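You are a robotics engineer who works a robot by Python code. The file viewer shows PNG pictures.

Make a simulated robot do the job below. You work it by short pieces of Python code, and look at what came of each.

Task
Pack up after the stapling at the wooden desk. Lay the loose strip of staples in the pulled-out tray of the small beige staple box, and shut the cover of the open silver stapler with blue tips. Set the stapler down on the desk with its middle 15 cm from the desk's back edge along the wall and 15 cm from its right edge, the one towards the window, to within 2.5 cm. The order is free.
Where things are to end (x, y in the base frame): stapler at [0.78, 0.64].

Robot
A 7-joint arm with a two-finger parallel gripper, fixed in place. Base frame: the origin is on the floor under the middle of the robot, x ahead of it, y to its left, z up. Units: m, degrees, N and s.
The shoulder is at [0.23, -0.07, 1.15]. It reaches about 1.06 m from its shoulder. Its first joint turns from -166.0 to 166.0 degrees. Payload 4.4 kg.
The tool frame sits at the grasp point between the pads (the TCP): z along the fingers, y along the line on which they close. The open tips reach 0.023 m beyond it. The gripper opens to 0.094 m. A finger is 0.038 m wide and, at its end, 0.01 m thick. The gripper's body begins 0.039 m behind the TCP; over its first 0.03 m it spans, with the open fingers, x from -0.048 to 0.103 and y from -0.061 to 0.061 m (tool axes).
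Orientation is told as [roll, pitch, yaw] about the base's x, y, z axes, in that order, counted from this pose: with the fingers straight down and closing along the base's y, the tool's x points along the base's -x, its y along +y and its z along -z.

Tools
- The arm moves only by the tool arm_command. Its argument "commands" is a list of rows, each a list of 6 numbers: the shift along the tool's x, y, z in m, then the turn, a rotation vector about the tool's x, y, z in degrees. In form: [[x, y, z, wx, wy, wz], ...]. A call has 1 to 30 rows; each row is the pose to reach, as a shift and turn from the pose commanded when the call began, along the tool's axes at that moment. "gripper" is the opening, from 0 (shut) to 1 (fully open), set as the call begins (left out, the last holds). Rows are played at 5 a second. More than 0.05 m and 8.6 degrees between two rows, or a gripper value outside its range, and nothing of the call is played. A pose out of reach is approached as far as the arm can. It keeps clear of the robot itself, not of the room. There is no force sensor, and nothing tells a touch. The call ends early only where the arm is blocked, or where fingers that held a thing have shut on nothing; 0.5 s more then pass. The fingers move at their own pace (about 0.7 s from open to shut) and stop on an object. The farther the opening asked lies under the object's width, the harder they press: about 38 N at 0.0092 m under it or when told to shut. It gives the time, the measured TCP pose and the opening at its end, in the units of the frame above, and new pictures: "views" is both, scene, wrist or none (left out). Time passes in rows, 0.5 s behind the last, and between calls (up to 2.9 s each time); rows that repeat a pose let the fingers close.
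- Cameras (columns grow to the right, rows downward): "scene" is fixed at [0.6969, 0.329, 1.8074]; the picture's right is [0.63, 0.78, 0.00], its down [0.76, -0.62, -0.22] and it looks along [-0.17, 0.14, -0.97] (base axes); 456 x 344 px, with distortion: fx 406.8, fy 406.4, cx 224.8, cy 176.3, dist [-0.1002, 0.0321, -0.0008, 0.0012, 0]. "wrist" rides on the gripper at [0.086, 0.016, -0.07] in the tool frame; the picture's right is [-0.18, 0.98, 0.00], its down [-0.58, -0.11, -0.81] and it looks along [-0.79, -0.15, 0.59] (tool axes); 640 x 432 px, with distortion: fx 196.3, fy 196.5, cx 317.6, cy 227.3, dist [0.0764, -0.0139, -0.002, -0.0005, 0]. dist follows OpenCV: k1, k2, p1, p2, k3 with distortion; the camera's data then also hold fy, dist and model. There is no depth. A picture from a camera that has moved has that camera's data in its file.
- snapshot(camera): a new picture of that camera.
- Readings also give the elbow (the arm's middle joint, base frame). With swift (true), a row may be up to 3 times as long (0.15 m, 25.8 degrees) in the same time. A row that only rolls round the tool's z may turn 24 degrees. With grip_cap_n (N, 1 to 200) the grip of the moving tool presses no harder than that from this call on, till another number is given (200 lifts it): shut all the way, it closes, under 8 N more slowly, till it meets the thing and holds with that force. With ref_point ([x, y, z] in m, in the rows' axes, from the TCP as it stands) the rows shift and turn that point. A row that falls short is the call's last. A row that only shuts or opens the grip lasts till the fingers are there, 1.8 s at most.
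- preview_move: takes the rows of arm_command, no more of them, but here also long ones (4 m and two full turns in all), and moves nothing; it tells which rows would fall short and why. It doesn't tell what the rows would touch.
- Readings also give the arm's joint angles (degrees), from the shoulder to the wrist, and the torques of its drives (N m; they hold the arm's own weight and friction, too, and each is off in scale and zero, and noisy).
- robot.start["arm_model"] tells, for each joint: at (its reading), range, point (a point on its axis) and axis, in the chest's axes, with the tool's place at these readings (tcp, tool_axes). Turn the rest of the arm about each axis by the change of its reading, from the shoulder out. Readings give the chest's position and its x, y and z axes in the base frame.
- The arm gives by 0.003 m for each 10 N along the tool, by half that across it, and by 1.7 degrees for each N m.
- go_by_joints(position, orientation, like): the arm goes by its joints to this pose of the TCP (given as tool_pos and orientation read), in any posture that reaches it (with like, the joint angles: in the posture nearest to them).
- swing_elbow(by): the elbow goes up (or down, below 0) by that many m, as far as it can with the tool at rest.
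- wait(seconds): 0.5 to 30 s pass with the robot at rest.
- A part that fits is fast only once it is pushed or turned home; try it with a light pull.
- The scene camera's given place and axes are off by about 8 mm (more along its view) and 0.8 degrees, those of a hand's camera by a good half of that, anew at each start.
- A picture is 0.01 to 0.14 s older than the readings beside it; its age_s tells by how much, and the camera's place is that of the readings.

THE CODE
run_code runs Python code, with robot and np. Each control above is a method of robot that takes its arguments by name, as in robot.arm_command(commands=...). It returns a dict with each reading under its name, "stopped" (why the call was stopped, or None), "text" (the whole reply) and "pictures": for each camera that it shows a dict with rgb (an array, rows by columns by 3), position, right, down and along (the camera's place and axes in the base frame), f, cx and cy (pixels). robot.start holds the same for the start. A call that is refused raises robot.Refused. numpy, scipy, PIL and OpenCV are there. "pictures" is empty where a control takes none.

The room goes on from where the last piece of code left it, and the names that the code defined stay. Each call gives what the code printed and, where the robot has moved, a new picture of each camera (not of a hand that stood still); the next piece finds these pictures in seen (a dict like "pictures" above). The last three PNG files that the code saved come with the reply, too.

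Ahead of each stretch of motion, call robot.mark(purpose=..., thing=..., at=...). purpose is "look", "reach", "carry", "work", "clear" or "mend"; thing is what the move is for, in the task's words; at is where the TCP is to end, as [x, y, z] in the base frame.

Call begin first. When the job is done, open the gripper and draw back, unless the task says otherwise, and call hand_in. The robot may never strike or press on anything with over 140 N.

Request:
begin()

```text
The code runs in /workdir/runs/start0.
t: 0.0
tool_pos: [0.5948, 0.1879, 1.0437]
orientation: [0.0, 0.0, 0.1]
width: 0.0939
joint angles: [-35.0, 22.0, 0.3, 129.8, -0.2, 28.1, 35.5]
joint torques: [0.84, -21.51, 0.65, -7.78, -0.21, -0.07, -0.11]
elbow: [0.4046, 0.0493, 1.5665]
chest position: [0.2323, -0.0004, 1.1498]
chest axes: [[1.0, 0.0004, -0.0012], [-0.0004, 1.0, -0.0002], [0.0012, 0.0002, 1.0]]
at 0 s; pictures: scene, wrist
```

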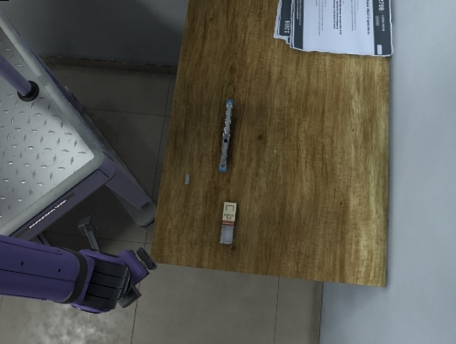

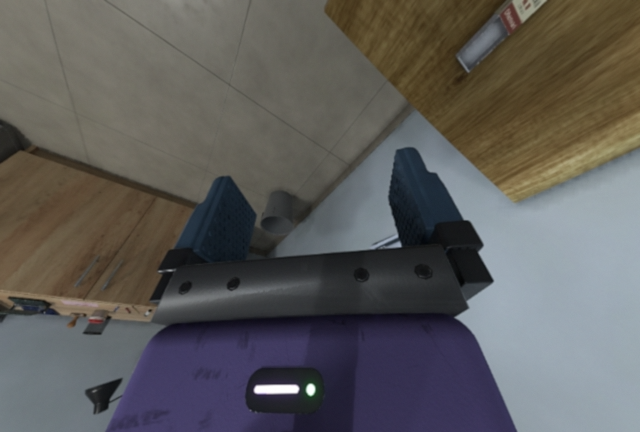

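```python
import cv2, json
from PIL import Image
s=robot.start
print({k:(v if k not in('pictures',) else None) for k,v in s.items()})
for c,p in s['pictures'].items():
    print(c,{k:v for k,v in p.items() if k!='rgb'})
im=s['pictures']['scene']['rgb']
Image.fromarray(im).resize((1368,1032),Image.LANCZOS).save('a.png')
Image.fromarray(im[85:260,160:270]).resize((770,1225),Image.BICUBIC).save('b.png')
w=s['pictures']['wrist']['rgb']
Image.fromarray(w[0:110,430:580]).resize((1200,880),Image.BICUBIC).save('c.png')
```

```text
{'stopped': None, 'text': 't: 0.0\ntool_pos: [0.5948, 0.1879, 1.0437]\norientation: [0.0, 0.0, 0.1]\nwidth: 0.0939\njoint angles: [-35.0, 22.0, 0.3, 129.8, -0.2, 28.1, 35.5]\njoint torques: [0.84, -21.51, 0.65, -7.78, -0.21, -0.07, -0.11]\nelbow: [0.4046, 0.0493, 1.5665]\nchest position: [0.2323, -0.0004, 1.1498]\nchest axes: [[1.0, 0.0004, -0.0012], [-0.0004, 1.0, -0.0002], [0.0012, 0.0002, 1.0]]', 't': 0.0, 'tool_pos': [0.5948, 0.1879, 1.0437], 'orientation': [0.0, 0.0, 0.1], 'width': 0.0939, 'joint angles': [-35.0, 22.0, 0.3, 129.8, -0.2, 28.1, 35.5], 'joint torques': [0.84, -21.51, 0.65, -7.78, -0.21, -0.07, -0.11], 'elbow': [0.4046, 0.0493, 1.5665], 'chest position': [0.2323, -0.0004, 1.1498], 'chest axes': [[1.0, 0.0004, -0.0012], [-0.0004, 1.0, -0.0002], [0.0012, 0.0002, 1.0]], 'pictures': None, 'arm_model': {'at': [-35.04, 22.04, 0.28, 129.85, -0.22, 28.11, 35.47], 'range': [[-164.0, 164.0], [-84.0, 118.0], [-147.0, 147.0], [2.0, 147.0], [-164.0, 164.0], [-115.0, 115.0], [-172.0, 172.0]], 'point': [[-0.0012, -0.0702, -0.1594], [-0.0014, -0.0702, 0.0006], [0.0415, -0.0401, 0.1303], [0.1731, 0.0526, 0.4174], [0.2541, 0.1102, 0.3205], [0.3623, 0.1872, 0.0726], [0.3624, 0.1872, 0.0026]], 'axis': [[0.0012, 0.0002, -1.0], [-0.5742, 0.8187, -0.0005],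 [0.3061, 0.2153, 0.9273], [-0.5778, 0.8162, 0.0013], [0.3847, 0.2737, -0.8815], [-0.5806, 0.8142, -0.0006], [0.0012, 0.0002, -1.0]], 'slides': [False, False, False, False, False, False, False], 'tcp': [0.3625, 0.1872, -0.1044], 'tool_axes': [[-1.0, -0.0005, -0.0012], [-0.0005, 1.0, 0.0002], [0.0012, 0.0002, -1.0]]}}
scene {'position': array([0.6969, 0.329 , 1.8074]), 'right': array([0.632, 0.775, 0.   ]), 'down': array([ 0.7556, -0.6162, -0.2223]), 'along': array([-0.1722,  0.1405, -0.975 ]), 'f': 406.8, 'cx': 224.8, 'cy': 176.3, 'fy': 406.4, 'dist': array([-0.1002,  0.0321, -0.0008,  0.0012,  0.    ]), 'model': 'radial', 'age_s': 0.035}
wrist {'position': array([0.5089, 0.2034, 1.1131]), 'right': array([ 1.838e-01,  9.830e-01, -1.000e-04]), 'down': array([ 0.5824, -0.1087,  0.8055]), 'along': array([ 0.7919, -0.1481, -0.5925]), 'f': 196.3, 'cx': 317.6, 'cy': 227.3, 'fy': 196.5, 'dist': array([ 0.0764, -0.0139, -0.002 , -0.0005,  0.    ]), 'model': 'radial', 'age_s': 0.015}
at 0 s; pictures: a.png, b.png, c.png
```

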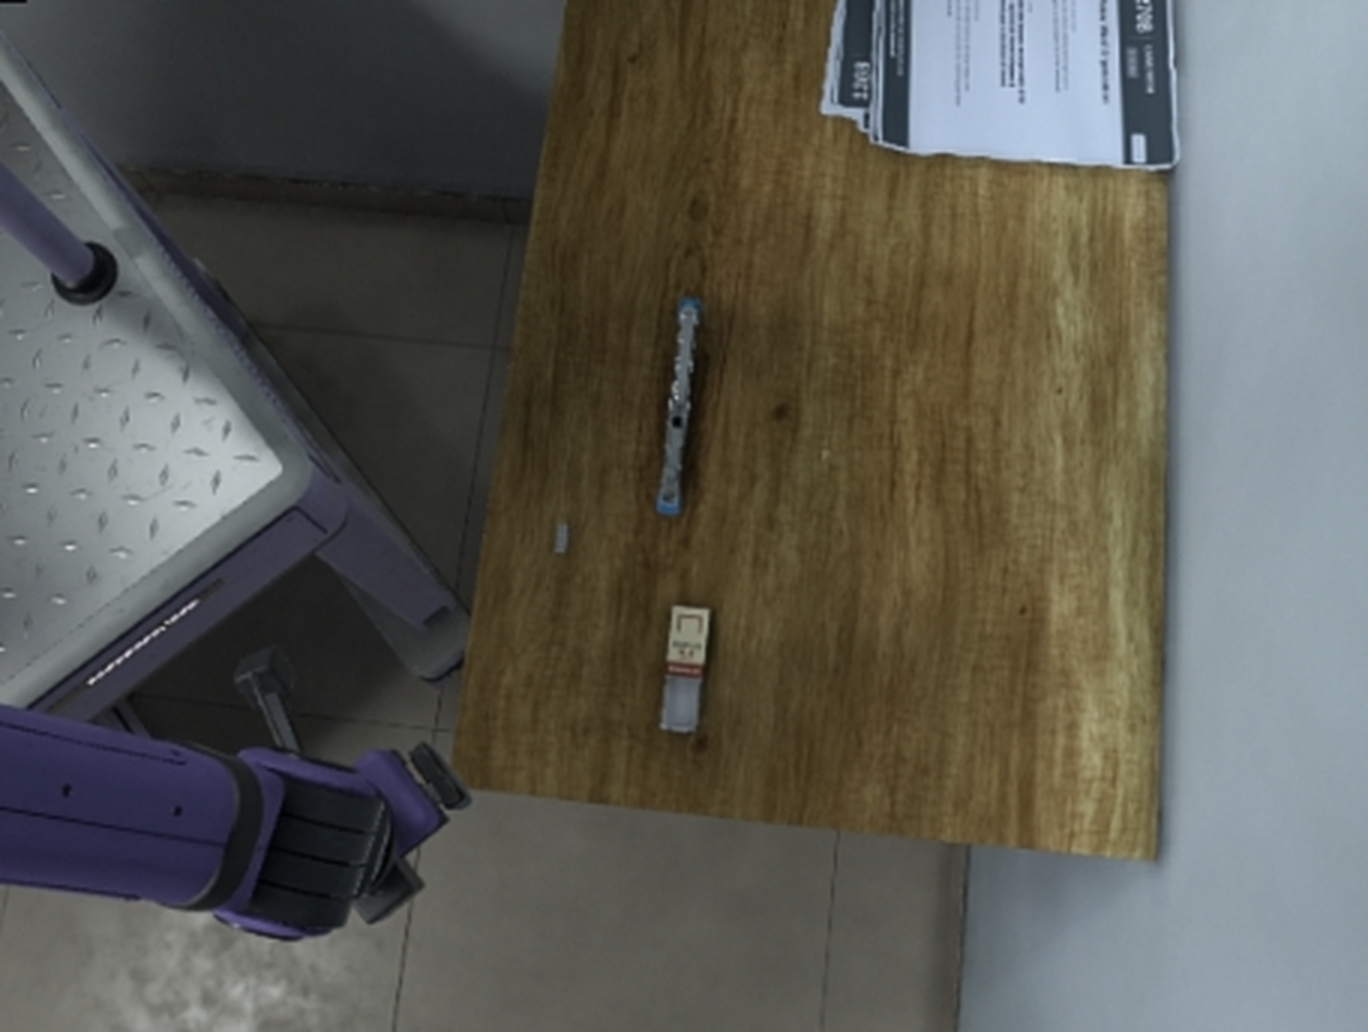

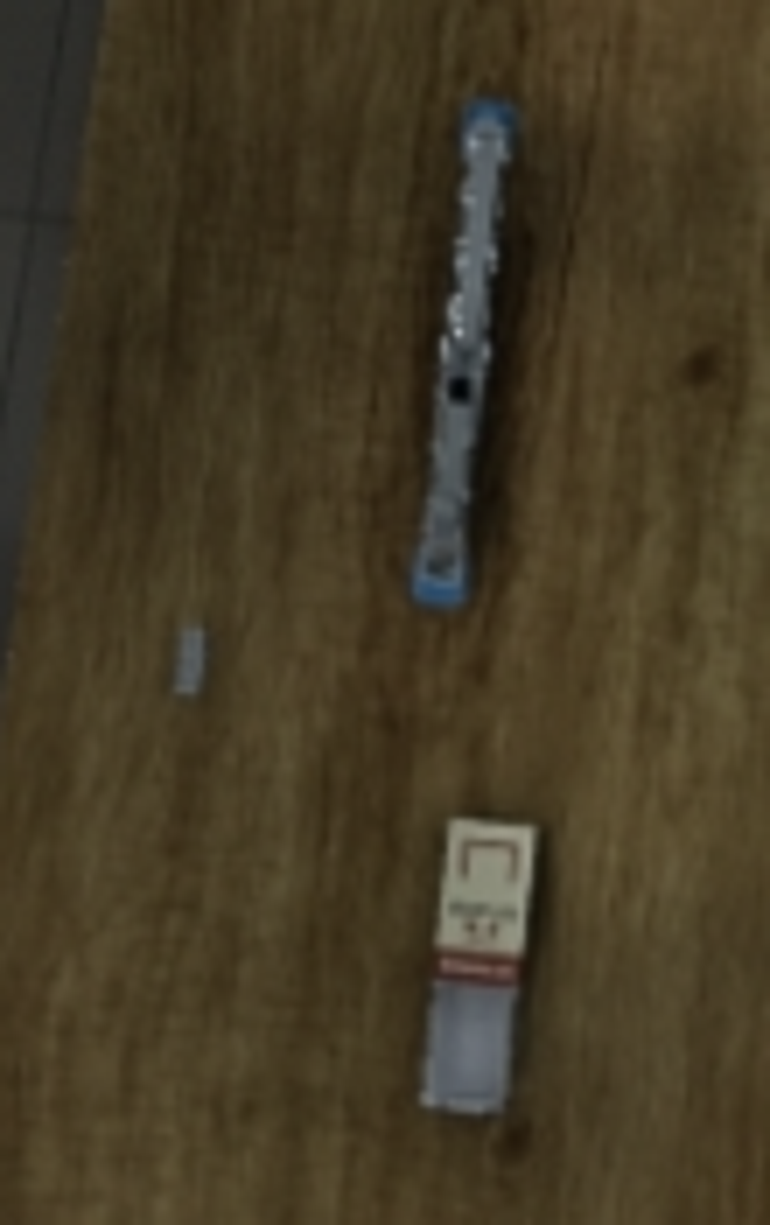

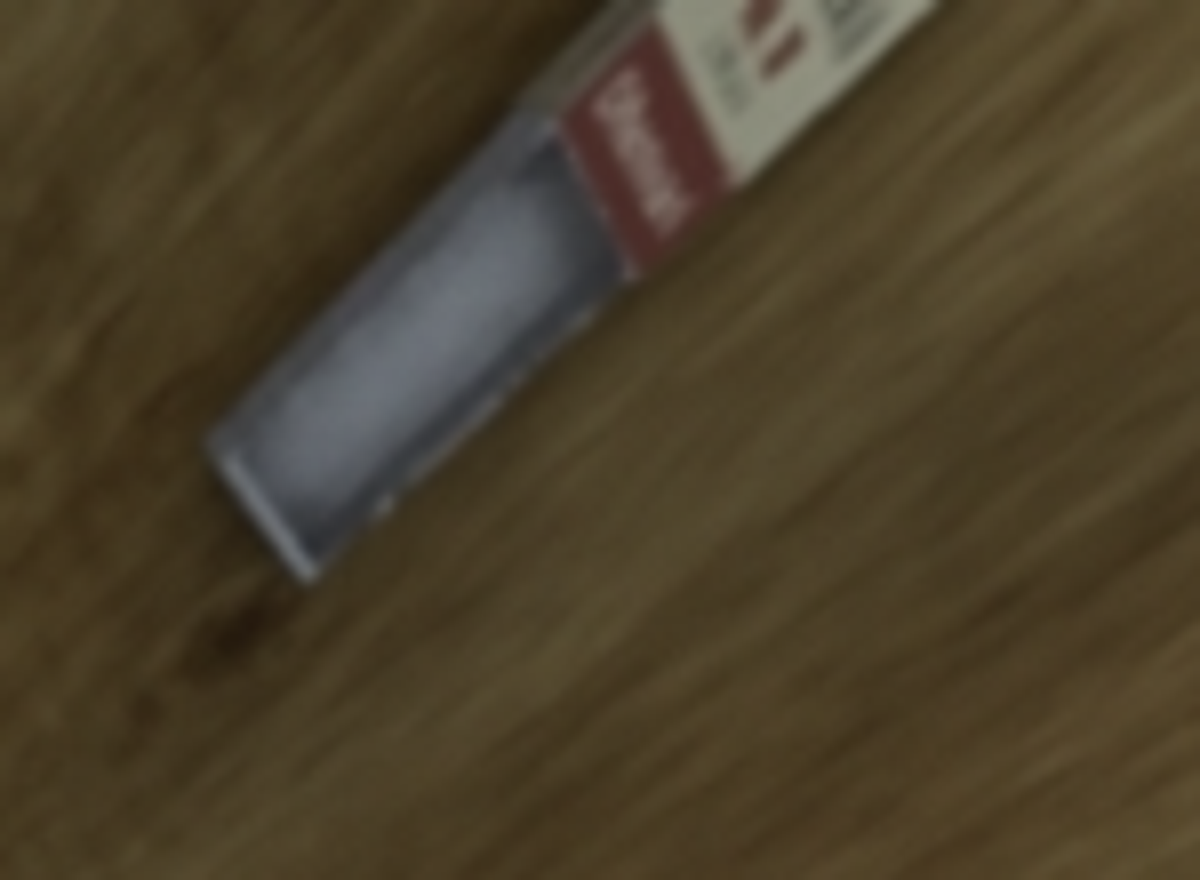

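```python
from scipy.spatial.transform import Rotation as Rot
def Kd(p): return np.array([[p['f'],0,p['cx']],[0,p['fy'],p['cy']],[0,0,1.]]),np.array(p['dist'],float)
def Rc(p):
    R=np.array([p['right'],p['down'],p['along']],float).T
    u,_,vt=np.linalg.svd(R); return u@vt
def ray(p,uv):
    K,d=Kd(p)
    n=cv2.undistortPointsIter(np.array([[uv]],float),K,d,None,None,(3,100,1e-9))[0,0]
    v=Rc(p)@np.array([n[0],n[1],1]); return np.array(p['position'],float),v/np.linalg.norm(v)
def onz(p,uv,z):
    o,v=ray(p,uv); return o+v*(z-o[2])/v[2]
def proj(p,X):
    K,d=Kd(p); X=np.atleast_2d(np.array(X,float))
    Y=(X-p['position'])@Rc(p)
    return cv2.projectPoints(Y,np.zeros(3),np.zeros(3),K,d)[0][:,0]
def tri(*obs):
    A=np.zeros((3,3));b=np.zeros(3)
    for p,uv in obs:
        o,v=ray(p,uv);M=np.eye(3)-np.outer(v,v);A+=M;b+=M@o
    X=np.linalg.solve(A,b)
    return X,[np.round(proj(p,X)[0]-uv,1) for p,uv in obs]
def crop(p,x0,y0,x1,y1,k,name,grid=10,gain=1.0,pts=None):
    im=p['rgb'] if isinstance(p,dict) else p
    c=np.clip(im[y0:y1,x0:x1].astype(float)*gain,0,255).astype(np.uint8)
    c=cv2.resize(c,None,fx=k,fy=k,interpolation=cv2.INTER_CUBIC)
    if grid:
        for x in range((x0//grid+1)*grid,x1,grid):
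            X=int((x-x0+.5)*k); cv2.line(c,(X,0),(X,8),(255,255,0),1); cv2.putText(c,str(x),(X-12,20),0,.4,(255,255,0),1)
        for y in range((y0//grid+1)*grid,y1,grid):
            Y=int((y-y0+.5)*k); cv2.line(c,(0,Y),(8,Y),(255,255,0),1); cv2.putText(c,str(y),(10,Y+4),0,.4,(255,255,0),1)
    if pts is not None:
        for u,v in pts: cv2.circle(c,(int(round((u-x0+.5)*k)),int(round((v-y0+.5)*k))),2,(255,0,0),-1)
    Image.fromarray(c).save(name)
np.set_printoptions(precision=4,suppress=True,linewidth=150)
S0=s['pictures']['scene'];W0=s['pictures']['wrist']
print('corner front',tri((S0,(150.2,262)),(W0,(325,11))))
print('corner back',tri((S0,(385.6,286.3)),(W0,(516,202))))
print('knot',tri((S0,(160+513/7-.5,85+1138/7-.5)),(W0,(430+235/8-.5,635/8-.5))))
print('tray c1',tri((S0,(160+420/7-.5,85+1105/7-.5)),(W0,(430+222/8-.5,455/8-.5))))
print('tray c2',tri((S0,(160+502/7-.5,85+1112/7-.5)),(W0,(430+310/8-.5,578/8-.5))))
print('red c1',tri((S0,(160+434/7-.5,85+977/7-.5)),(W0,(430+555/8-.5,120/8-.5))))
print('red c2',tri((S0,(160+520/7-.5,85+987/7-.5)),(W0,(430+640/8-.5,272/8-.5))))
ims=[robot.snapshot(camera='scene') for i in range(8)]
print(ims[0].keys())
A=np.mean([i['pictures']['scene']['rgb'].astype(float) for i in ims],0)
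print(np.std([i['pictures']['scene']['rgb'].astype(float) for i in ims],0).mean(), ims[-1].get('t'))
SA=dict(S0);SA['rgb']=A
crop(SA,205,90,250,180,14,'a.png',gain=1.5)
crop(SA,175,165,250,250,14,'b.png',gain=1.5)
```

```text
corner front (array([0.562 , 0.1972, 0.7566]), [array([ 1.2, -2.4]), array([-4.4,  5.1])])
corner back (array([0.9906, 0.6243, 0.7471]), [array([ 0.3, -3.1]), array([-4.1,  1.7])])
knot (array([0.6652, 0.3817, 0.7585]), [array([ 0.2, -1.6]), array([-3.2,  2.9])])
tray c1 (array([0.6342, 0.3632, 0.7703]), [array([ 0.1, -2.1]), array([-4.3,  4.6])])
tray c2 (array([0.655 , 0.3845, 0.7698]), [array([ 0.1, -2. ]), array([-4.1,  3.9])])
red c1 (array([0.6027, 0.3947, 0.7733]), [array([-0.1, -1.4]), array([-3.6,  4.2])])
red c2 (array([0.6245, 0.4173, 0.7698]), [array([-0.1, -1.6]), array([-4.2,  4.4])])
dict_keys(['stopped', 'text', 'taken', 'pictures'])
0.6905826206848085 None
at 0 s; pictures: a.png, b.png
```

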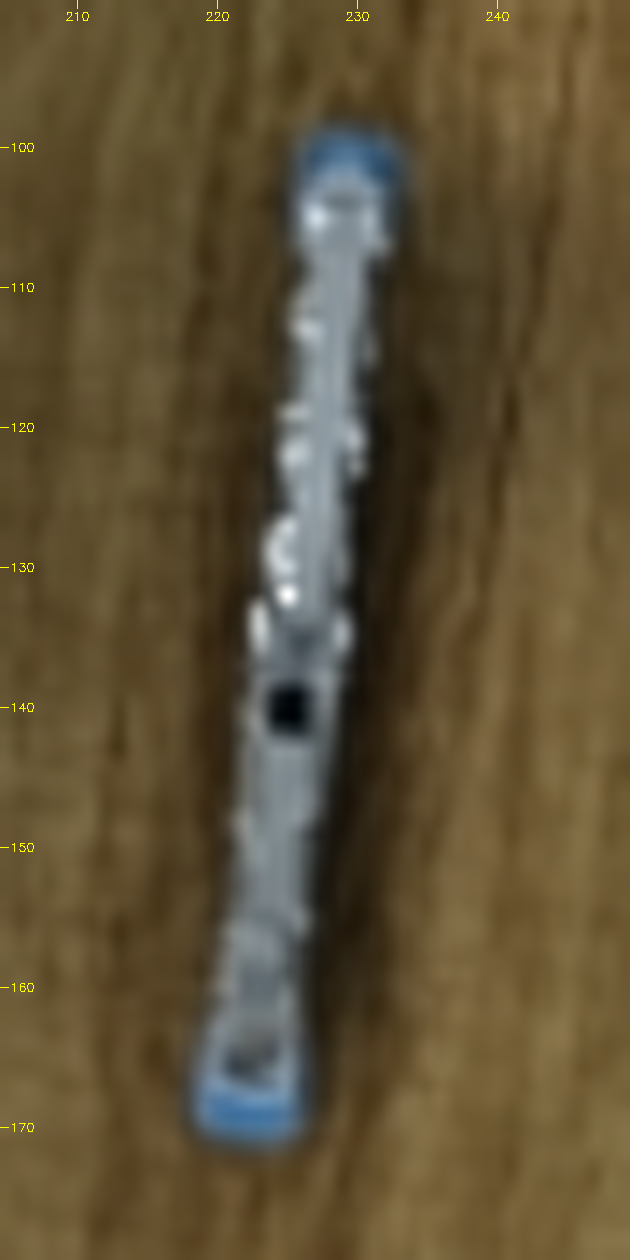

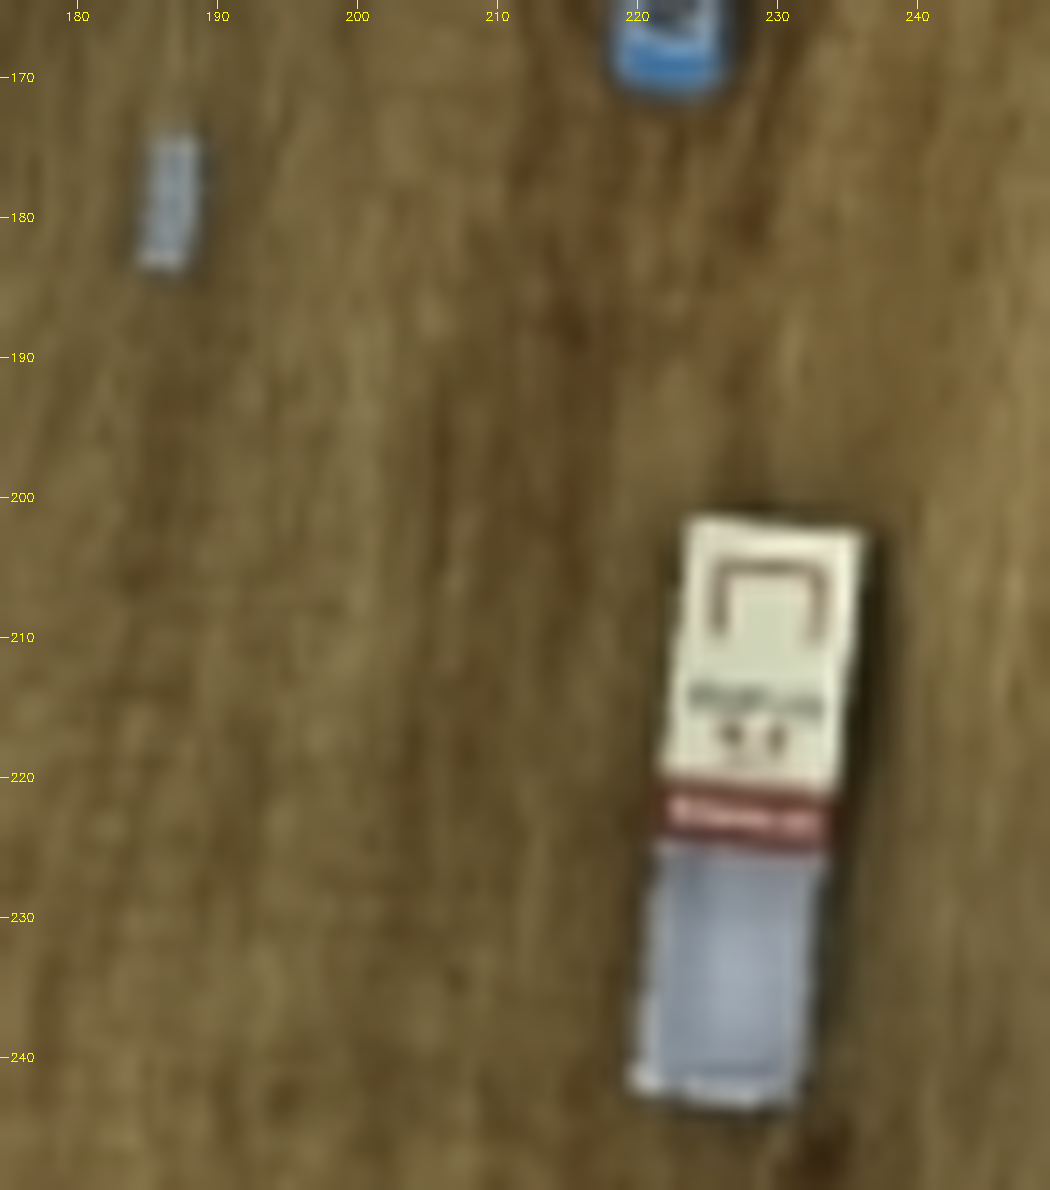

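```python
for n,uv,z in [('strip a',(187,174.3),.755),('strip b',(186,183.6),.755),('st top',(229.5,98.7),.77),('st hinge',(225.7,135),.77),('st bot',(222.3,171),.76),('boxtop',(229.8,202),.765),('tray end',(225.5,243),.765),('tray start',(227.5,225),.765),('cf',(150.2,262),.75),('cb',(385.6,286.3),.75),('f2',(188,0),.75),('b2',(389,60),.75),('paper',(290,48),.76)]:
    print(n,onz(S0,uv,z))
```

```text
strip a [0.4432 0.4062 0.755 ]
strip b [0.4615 0.3885 0.755 ]
st top [0.3524 0.6266 0.77  ]
st hinge [0.4271 0.5522 0.77  ]
st bot [0.4965 0.4839 0.76  ]
boxtop [0.5739 0.446  0.765 ]
tray end [0.6487 0.3706 0.765 ]
tray start [0.6164 0.4036 0.765 ]
cf [0.5641 0.1904 0.75  ]
cb [0.9949 0.6175 0.75  ]
f2 [0.0161 0.7404 0.75  ]
b2 [0.5429 1.073  0.75  ]
paper [0.3365 0.8651 0.76  ]
at 0 s; pictures: none, as the robot has not moved
```

```python
R0=np.diag([-1.,1,-1])
def ori(r,p,y): return Rot.from_euler('xyz',[r,p,y],degrees=True).as_matrix()@R0
ea=np.array([1,-1,0])/2**.5; eb=np.array([1,1,0])/2**.5; ez=np.array([0,0,1.])
D=np.array([ea,eb,ez])
class St: pass
st=St(); st.p=np.array(s['tool_pos']); st.R=ori(0,0,0.0); st.last=s
log=[]
def rows_of(poses):
    return [[*map(float,st.R.T@(p-st.p)),*map(float,Rot.from_matrix(st.R.T@R).as_rotvec(degrees=True))] for p,R in poses]
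def line(p0,Ra,p1,Rb,n=None,v=0.04,w=8.0,ease=True):
    p0=np.array(p0,float);p1=np.array(p1,float)
    rv=Rot.from_matrix(Ra.T@Rb).as_rotvec()
    f=(lambda t:0.6*t+0.4*(3*t*t-2*t**3)) if ease else (lambda t:t)
    if n is None: n=max(1,int(np.ceil((1.2 if ease else 1)*max(np.linalg.norm(p1-p0)/v,np.degrees(np.linalg.norm(rv))/w))))
    return [(p0+(p1-p0)*f(i/n),Ra@Rot.from_rotvec(rv*f(i/n)).as_matrix()) for i in range(1,n+1)]
def play(poses,**kw):
    r=robot.arm_command(commands=rows_of(poses),**kw)
    st.p,st.R=poses[-1][0].copy(),poses[-1][1].copy(); st.last=r
    log.append((st.p.copy(),st.R.copy(),r))
    print('t',r['t'],'stopped',r['stopped'],'pos',r['tool_pos'],'ori',r['orientation'],'w',r['width'],'err',np.array(r['tool_pos'])-st.p)
    print('  q',r['joint angles'],'tau',r['joint torques'])
    if r['stopped']: print(r['text'])
    return r
def shot(cam,n=4):
    ps=[robot.snapshot(camera=cam)['pictures'][cam] for i in range(n)]
    p=dict(ps[-1]); p['rgb']=np.mean([q['rgb'].astype(np.float32) for q in ps],0)
    p['tp']=np.array(st.last['tool_pos']);p['tR']=ori(*st.last['orientation']);p['w']=st.last['width'];p['cp']=st.p.copy();p['cR']=st.R.copy()
    return p
W=[shot('wrist')]
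hover=np.array([0.452,0.397,0.845])
mid=st.p+(hover-st.p)*0.6
print(robot.preview_move(commands=rows_of(line(st.p,st.R,hover,ori(0,0,135))))['text'])
robot.mark(purpose='reach',thing='loose strip of staples',at=[0.452,0.397,0.775])
r=play(line(st.p,st.R,mid,ori(0,0,81),ease=False,w=8.3),gripper=0.36)
W.append(shot('wrist'))
crop(W[1],0,0,640,432,2,'a.png',grid=50,gain=1.3)
```

```text
every row is in reach
t 3.1 stopped None pos [0.5101, 0.3123, 0.9262] ori [-0.1, 0.1, 80.9] w 0.0343 err [ 0.001  -0.0011  0.0017]
  q [-43.1, 38.9, 12.8, 126.2, -27.7, 17.5, -1.0] tau [1.36, -27.1, 2.24, -5.19, -0.23, -0.12, -0.1]
at 3 s; pictures: scene, wrist, a.png
```

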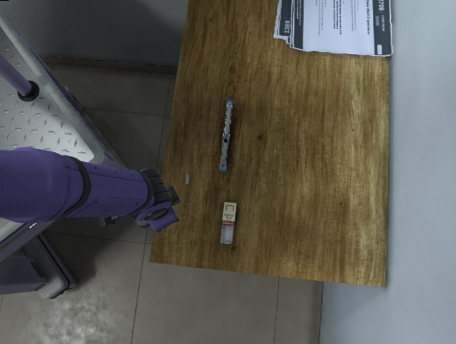

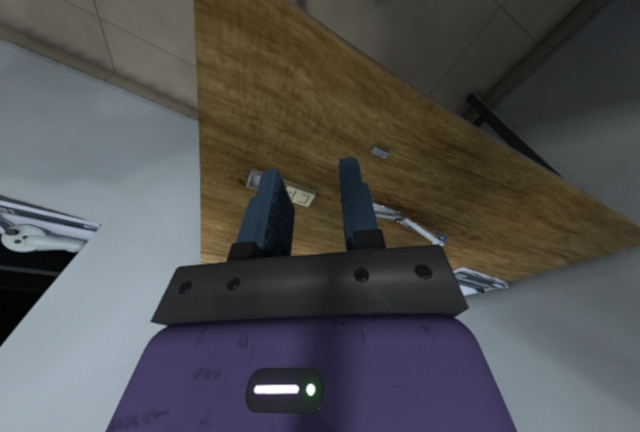

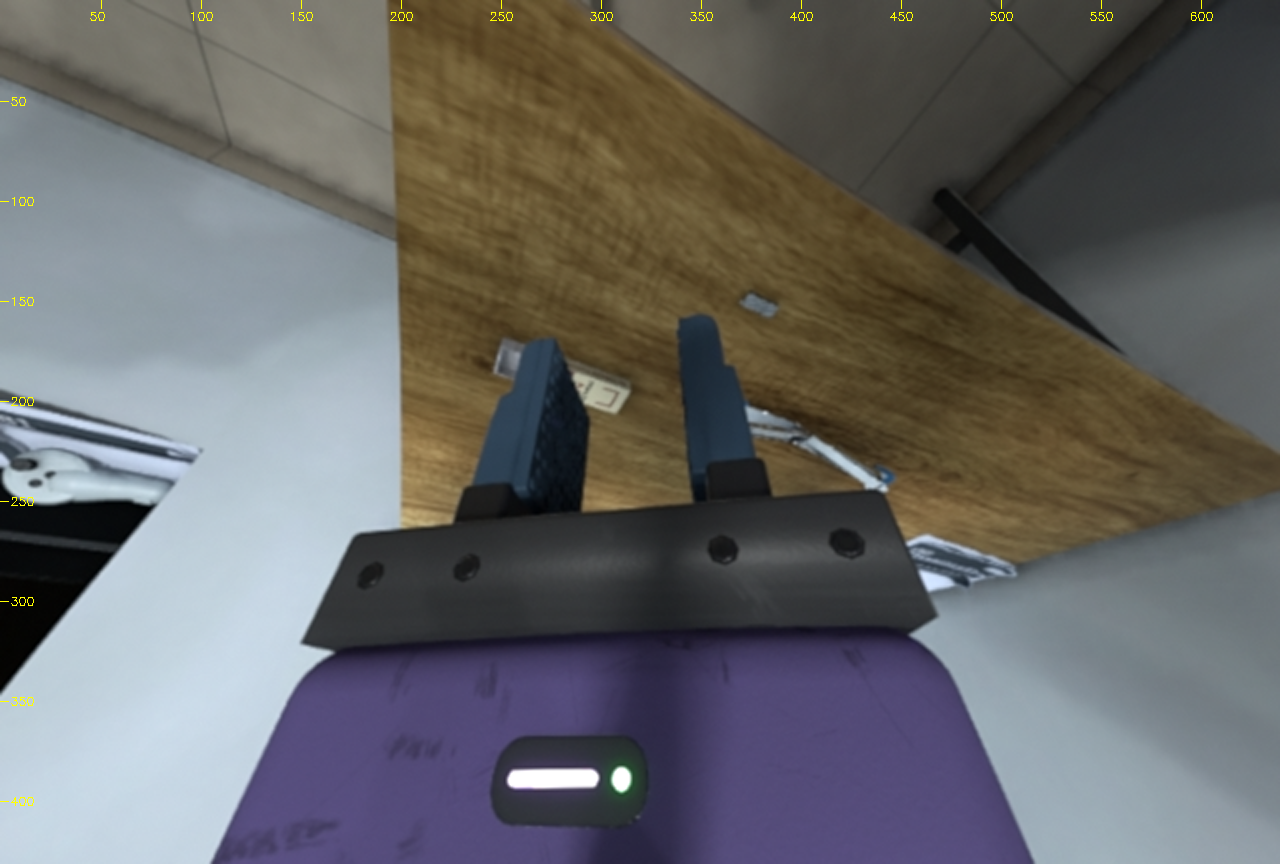

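```python
crop(W[1],360,185,460,255,12,'a.png',gain=1.3)
crop(W[1],220,135,400,270,7,'b.png',gain=2)
crop(W[0],150,135,500,280,4,'c.png',gain=2,grid=20)
print(W[1]['position'],W[1]['tp'])
```

```text
[0.4803 0.2309 0.9961] [0.5101 0.3123 0.9262]
at 3 s; pictures: a.png, b.png, c.png
```

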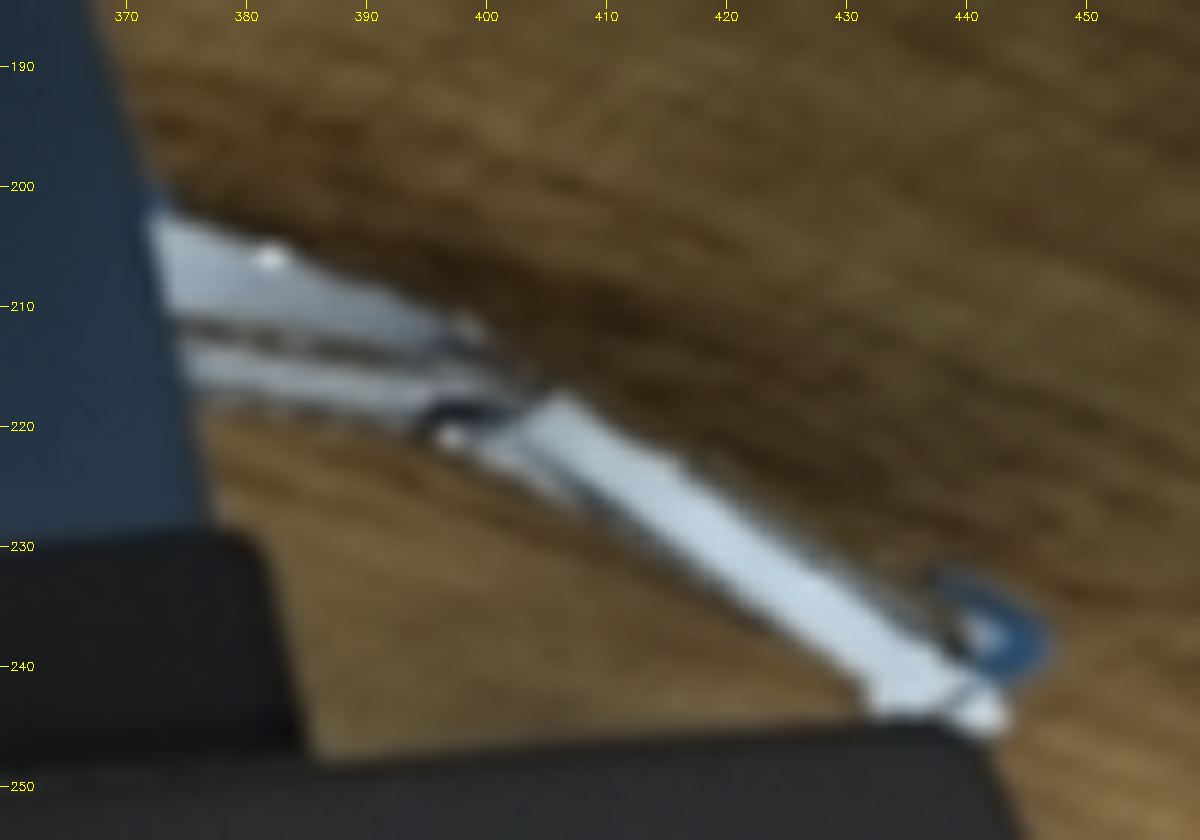

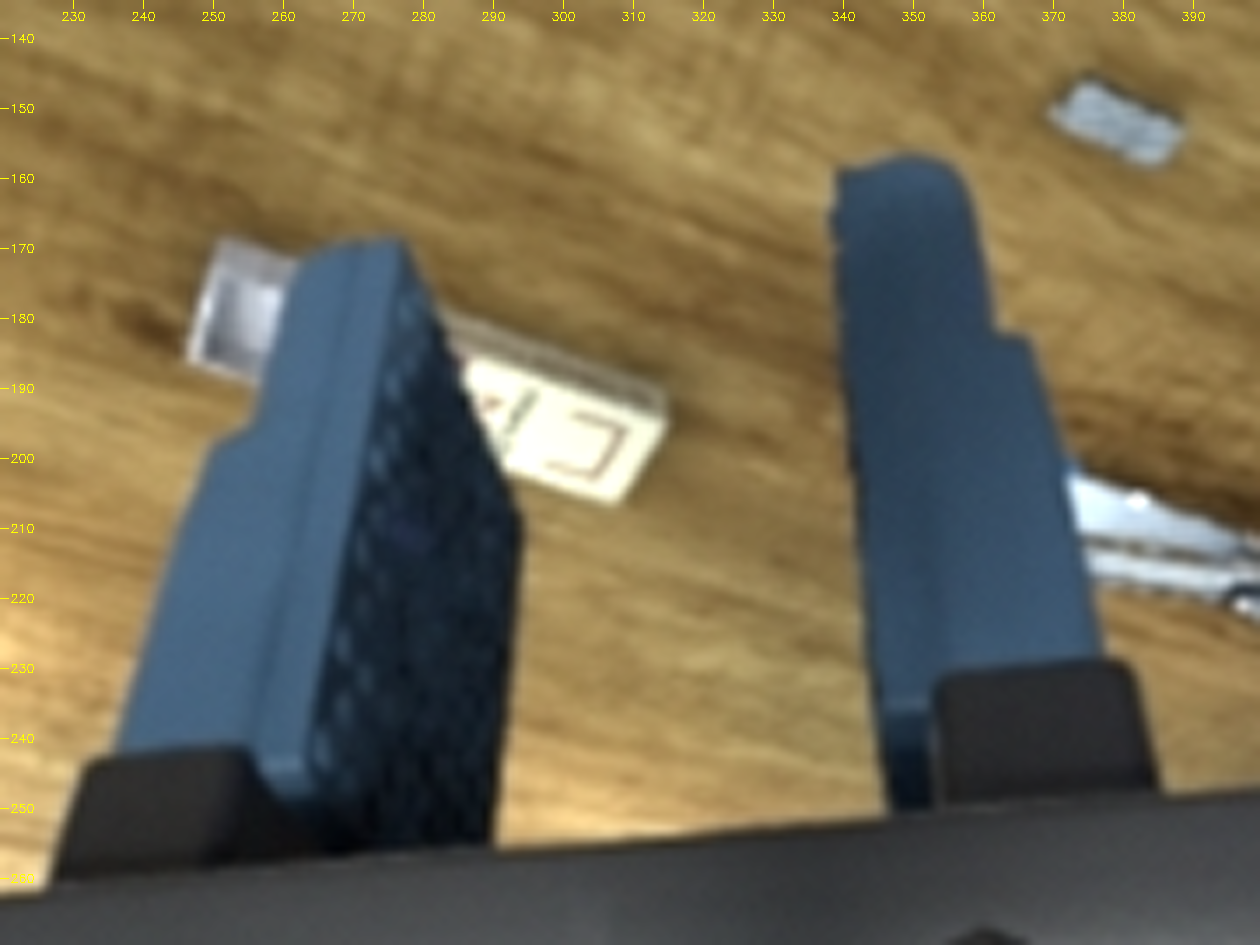

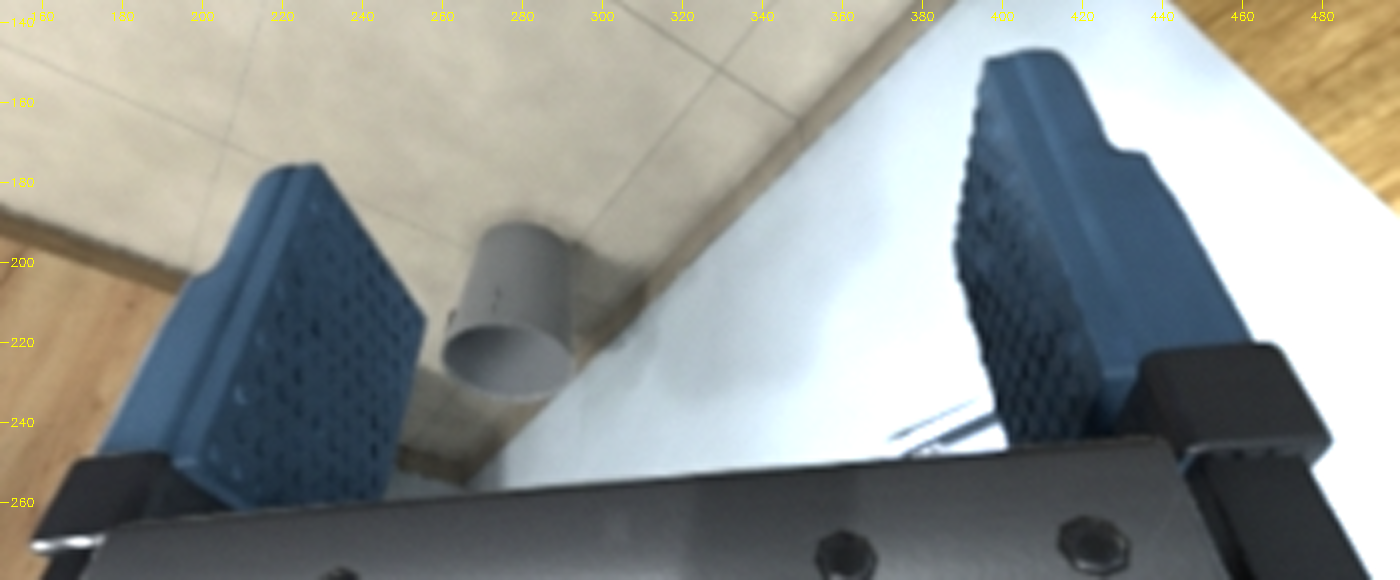

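```python
Rtc=W[1]['tR'].T@Rc(W[1]); ptc=W[1]['tR'].T@(W[1]['position']-W[1]['tp'])
print(Rtc,ptc, W[0]['tR'].T@Rc(W[0]), W[0]['tR'].T@(W[0]['position']-W[0]['tp']))
def vcam(p,R,Rtc_=None,ptc_=None):
    c={k:W[1][k] for k in('f','fy','cx','cy','dist')}
    M=R@(Rtc if Rtc_ is None else Rtc_); c['position']=p+R@(ptc if ptc_ is None else ptc_); c['right'],c['down'],c['along']=M.T
    return c
P=np.array([[0.3524,0.6266,0.755],[0.4271,0.5522,0.77],[0.4965,0.4839,0.76],[0.452,0.397,0.755],[0.632,0.387,0.76]])
for f in (0,.25,.5,.75,1):
    c=vcam(mid+(hover-mid)*f,ori(0,0,81+54*f)); print(f,np.round(proj(c,P)).tolist())
c=vcam(np.array([.452,.397,.775]),ori(0,0,135)); print(np.round(proj(c,P)).tolist())
c=vcam(np.array([.632,.387,.82]),ori(0,0,135)); print(np.round(proj(c,P)).tolist())
# finger corners in tool frame
for sgn,uv0,uv1 in [(-1,(228.8,175.3),(277,168.7)),(-1,(255.8,215),(294.3,208)),(1,(396,149.3),(339,158.8)),(-1,(197,203),(249.5,199.5)),(1,(436,172.3),(366.5,182.8))]:
    c0=vcam(np.array([0,-sgn*.0939/2,0]),np.eye(3));c1=vcam(np.array([0,-sgn*.0343/2,0]),np.eye(3))
    print(tri((c0,uv0),(c1,uv1)))
```

```text
[[-0.1862 -0.5803 -0.7928]
 [ 0.9825 -0.1108 -0.1496]
 [-0.001  -0.8068  0.5908]] [ 0.0852  0.0164 -0.0698] [[-0.1855 -0.5822 -0.7916]
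 [ 0.9827 -0.1098 -0.1495]
 [ 0.0001 -0.8056  0.5925]] [ 0.0859  0.0156 -0.0694]
0 [[443.0, 228.0], [404.0, 220.0], [358.0, 200.0], [381.0, 145.0], [257.0, 179.0]]
0.25 [[399.0, 245.0], [367.0, 233.0], [326.0, 206.0], [357.0, 153.0], [212.0, 161.0]]
0.5 [[361.0, 255.0], [333.0, 240.0], [295.0, 206.0], [338.0, 154.0], [152.0, 122.0]]
0.75 [[326.0, 261.0], [301.0, 242.0], [264.0, 198.0], [323.0, 147.0], [59.0, 35.0]]
1 [[292.0, 264.0], [269.0, 241.0], [231.0, 181.0], [317.0, 133.0], [6.0, -75.0]]
[[288.0, 304.0], [259.0, 292.0], [208.0, 241.0], [317.0, 193.0], [6831.0, 3935.0]]
[[361.0, 297.0], [361.0, 287.0], [359.0, 255.0], [438.0, 233.0], [317.0, 155.0]]
(array([ 0.0183, -0.0029,  0.0255]), [array([0.1, 0.3]), array([-0.1, -0.3])])
(array([-0.0168, -0.0026,  0.0249]), [array([-0.2, -1. ]), array([0.2, 1.1])])
(array([ 0.0178, -0.0013,  0.0255]), [array([ 0. , -0.3]), array([0. , 0.3])])
(array([ 0.0174, -0.0162,  0.0052]), [array([0.3, 1.6]), array([-0.2, -1.6])])
(array([0.0185, 0.0104, 0.0028]), [array([-0. , -0.1]), array([0. , 0.1])])
at 3 s; pictures: none, as the robot has not moved
```

```python
hover=np.array([0.453,0.402,0.835])
r=play(line(st.p,st.R,hover,ori(0,0,135),ease=False,w=8.0))
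W.append(shot('wrist'))
crop(W[2],0,0,640,432,2,'a.png',grid=50,gain=1.3)
crop(W[2],200,100,380,270,7,'b.png',gain=1.3)
```

```text
t 4.9 stopped None pos [0.4518, 0.4009, 0.8365] ori [0.1, 0.1, 135.1] w 0.0343 err [-0.0012 -0.0011  0.0015]
  q [-50.7, 53.1, 17.2, 116.1, -49.1, 18.3, -26.2] tau [0.57, -31.35, 2.58, -4.64, -0.23, -0.14, -0.06]
at 5 s; pictures: scene, wrist, a.png, b.png
```

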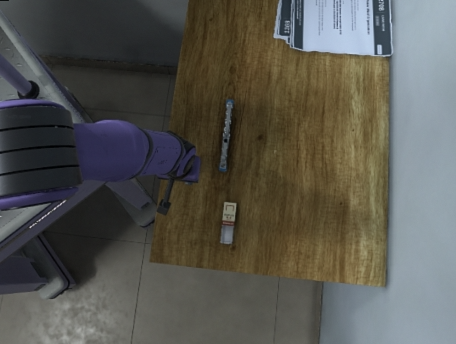

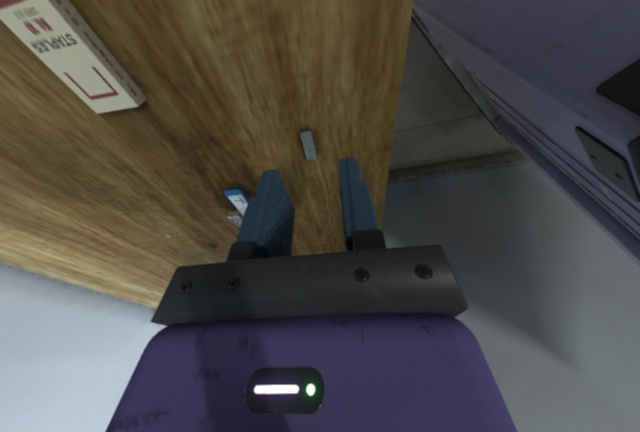

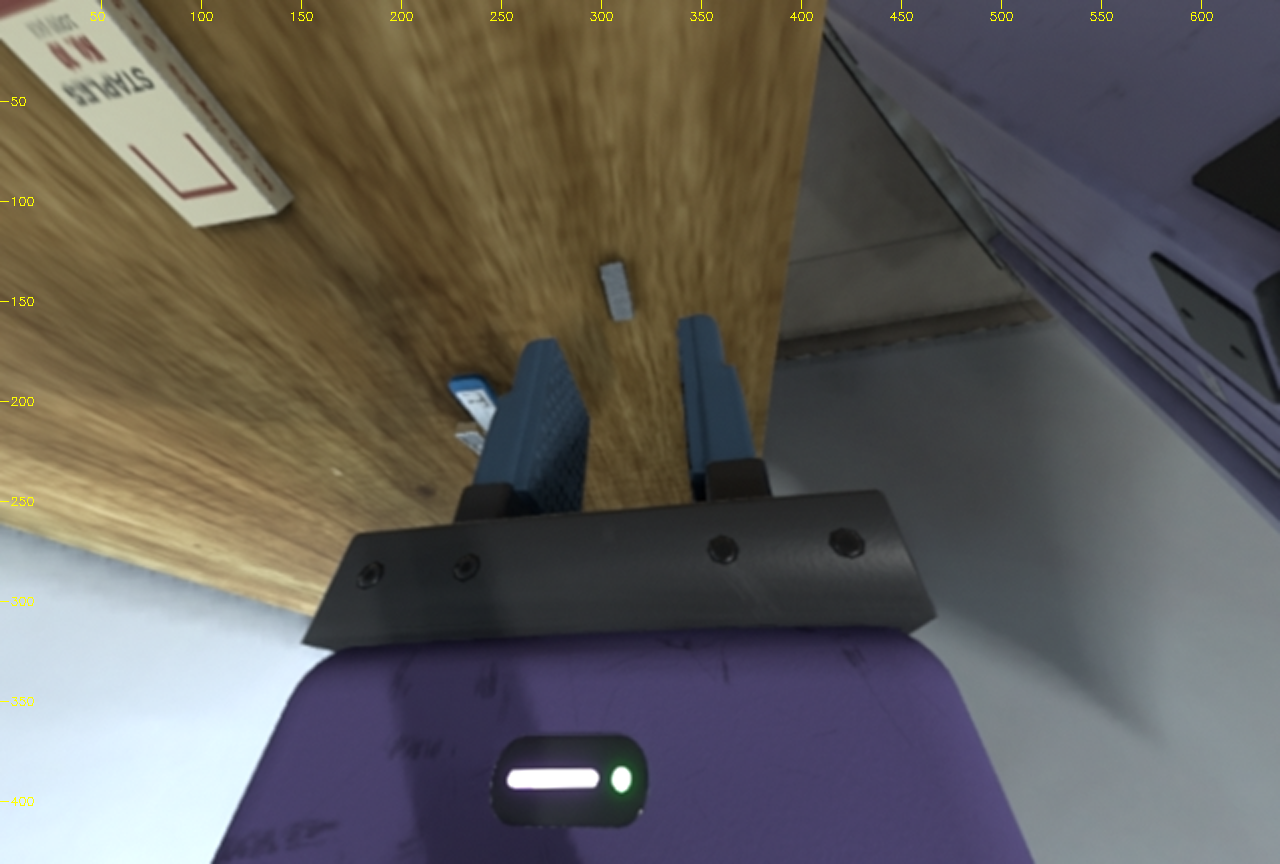

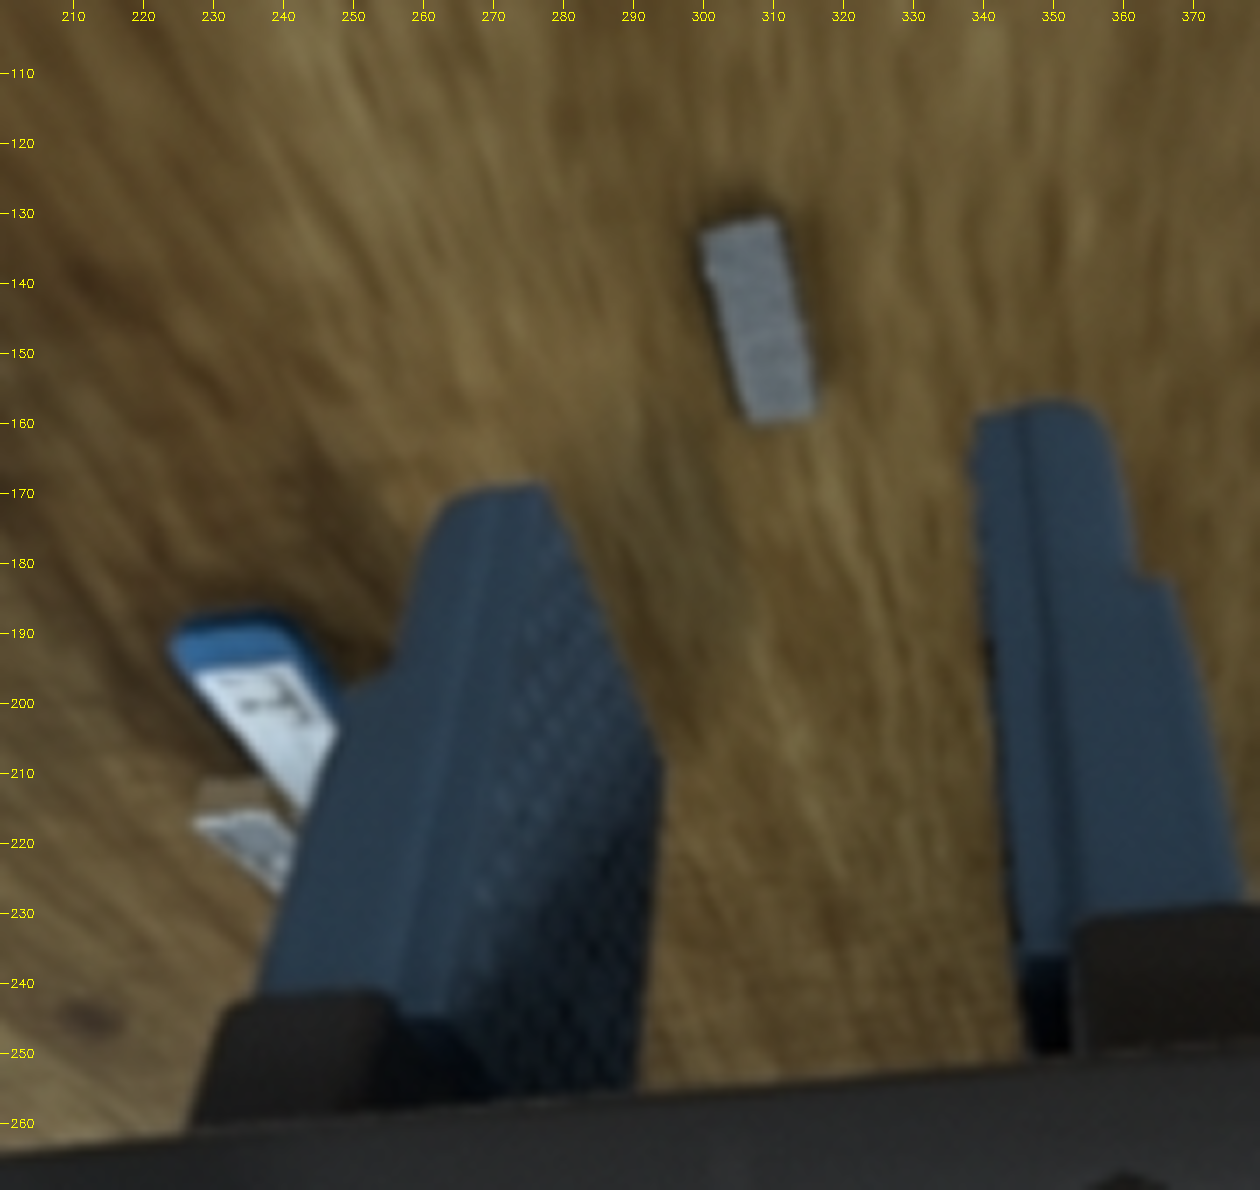

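```python
from scipy.optimize import least_squares
def ortho(p,z,a0,a1,b0,b1,res):
    aa=np.arange(a0,a1,res);bb=np.arange(b0,b1,res)
    B,A_=np.meshgrid(bb,aa)
    X=A_[...,None]*ea+B[...,None]*eb+z*ez
    Y=(X.reshape(-1,3)-p['position'])@Rc(p)
    ok=Y[:,2]>0.02
    x=Y[:,0]/np.maximum(Y[:,2],.02);y=Y[:,1]/np.maximum(Y[:,2],.02);r2=x*x+y*y
    k1,k2,p1,p2,_=p['dist'];g=1+k1*r2+k2*r2*r2
    u=(x*g+2*p1*x*y+p2*(r2+2*x*x))*p['f']+p['cx'];v=(y*g+p1*(r2+2*y*y)+2*p2*x*y)*p['fy']+p['cy']
    ok&=r2<3.6
    u[~ok]=-10
    u=u.reshape(B.shape).astype(np.float32);v=v.reshape(B.shape).astype(np.float32)
    return cv2.remap(p['rgb'].astype(np.float32),u,v,cv2.INTER_CUBIC)
def wood(im):
    r,g,b=[cv2.GaussianBlur(im[...,i],(0,0),1) for i in range(3)]
    return (r>b*1.35)&(r>20)&(g>0.65*r)
def hp(im,m,s1=1.5,s2=8):
    g=np.log(im.mean(2).clip(1,None)).astype(np.float32);m=m.astype(np.float32)
    f=lambda s:cv2.GaussianBlur(g*m,(0,0),s)/(cv2.GaussianBlur(m,(0,0),s)+1e-6)
    return (f(s1)-f(s2))*m
def match(p,q,z,res=0.001,h=24,sr=25,step=20,box=(-.3,.3,.5,1.15),thr=.65,s1=1.5):
    I=ortho(p,z,*box,res);J=ortho(q,z,*box,res)
    mi,mj=wood(I),wood(J)
    mi=cv2.erode(mi.astype(np.uint8),np.ones((7,7)))>0;mj=cv2.erode(mj.astype(np.uint8),np.ones((7,7)))>0
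    I=hp(I,mi,s1);J=hp(J,mj,s1);out=[]
    for i in range(h+sr,I.shape[0]-h-sr,step):
        for j in range(h+sr,I.shape[1]-h-sr,step):
            if not mi[i-h:i+h+1,j-h:j+h+1].all() or not mj[i,j]: continue
            c=cv2.matchTemplate(J[i-h-sr:i+h+sr+1,j-h-sr:j+h+sr+1],I[i-h:i+h+1,j-h:j+h+1],cv2.TM_CCOEFF_NORMED)
            y,x=np.unravel_index(c.argmax(),c.shape)
            if c[y,x]<thr or min(x,y)==0 or max(x,y)==2*sr: continue
            i2,j2=i+y-sr,j+x-sr
            if not mj[i2-h:i2+h+1,j2-h:j2+h+1].all(): continue
            dy=.5*(c[y-1,x]-c[y+1,x])/(c[y-1,x]-2*c[y,x]+c[y+1,x]);dx=.5*(c[y,x-1]-c[y,x+1])/(c[y,x-1]-2*c[y,x]+c[y,x+1])
            X=(box[0]+i*res)*ea+(box[2]+j*res)*eb+z*ez;Y=(box[0]+(i2+dy)*res)*ea+(box[2]+(j2+dx)*res)*eb+z*ez
            out.append((*proj(p,X)[0],*proj(q,Y)[0],c[y,x],*(D@(Y-X))[:2]))
    return np.array(out)
cams={'S':SA,0:W[0],1:W[1],2:W[2]}
M={}
for k in [('S',0),('S',1),('S',2),(0,1),(1,2),(0,2)]:
    m=match(cams[k[0]],cams[k[1]],0.752); 
    if len(m): M[k]=m; print(k,len(m),np.median(m[:,4:],0),np.std(m[:,5:],0))
Image.fromarray(np.clip(np.hstack([ortho(c,.752,-.3,.3,.5,.9,.001) for c in cams.values()])*1.4,0,255).astype(np.uint8)).save('a.png')
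```

```text
('S', 0) 122 [ 0.9673 -0.0107  0.0015] [0.0008 0.0014]
('S', 1) 127 [ 0.9603 -0.0038  0.0071] [0.0042 0.0035]
('S', 2) 117 [ 0.9028 -0.0004 -0.0056] [0.0038 0.0075]
(0, 1) 3 [ 0.9474  0.     -0.0007] [0.0003 0.0011]
(1, 2) 15 [ 0.9282 -0.0002 -0.0014] [0.0016 0.002 ]
at 5 s; pictures: a.png
```

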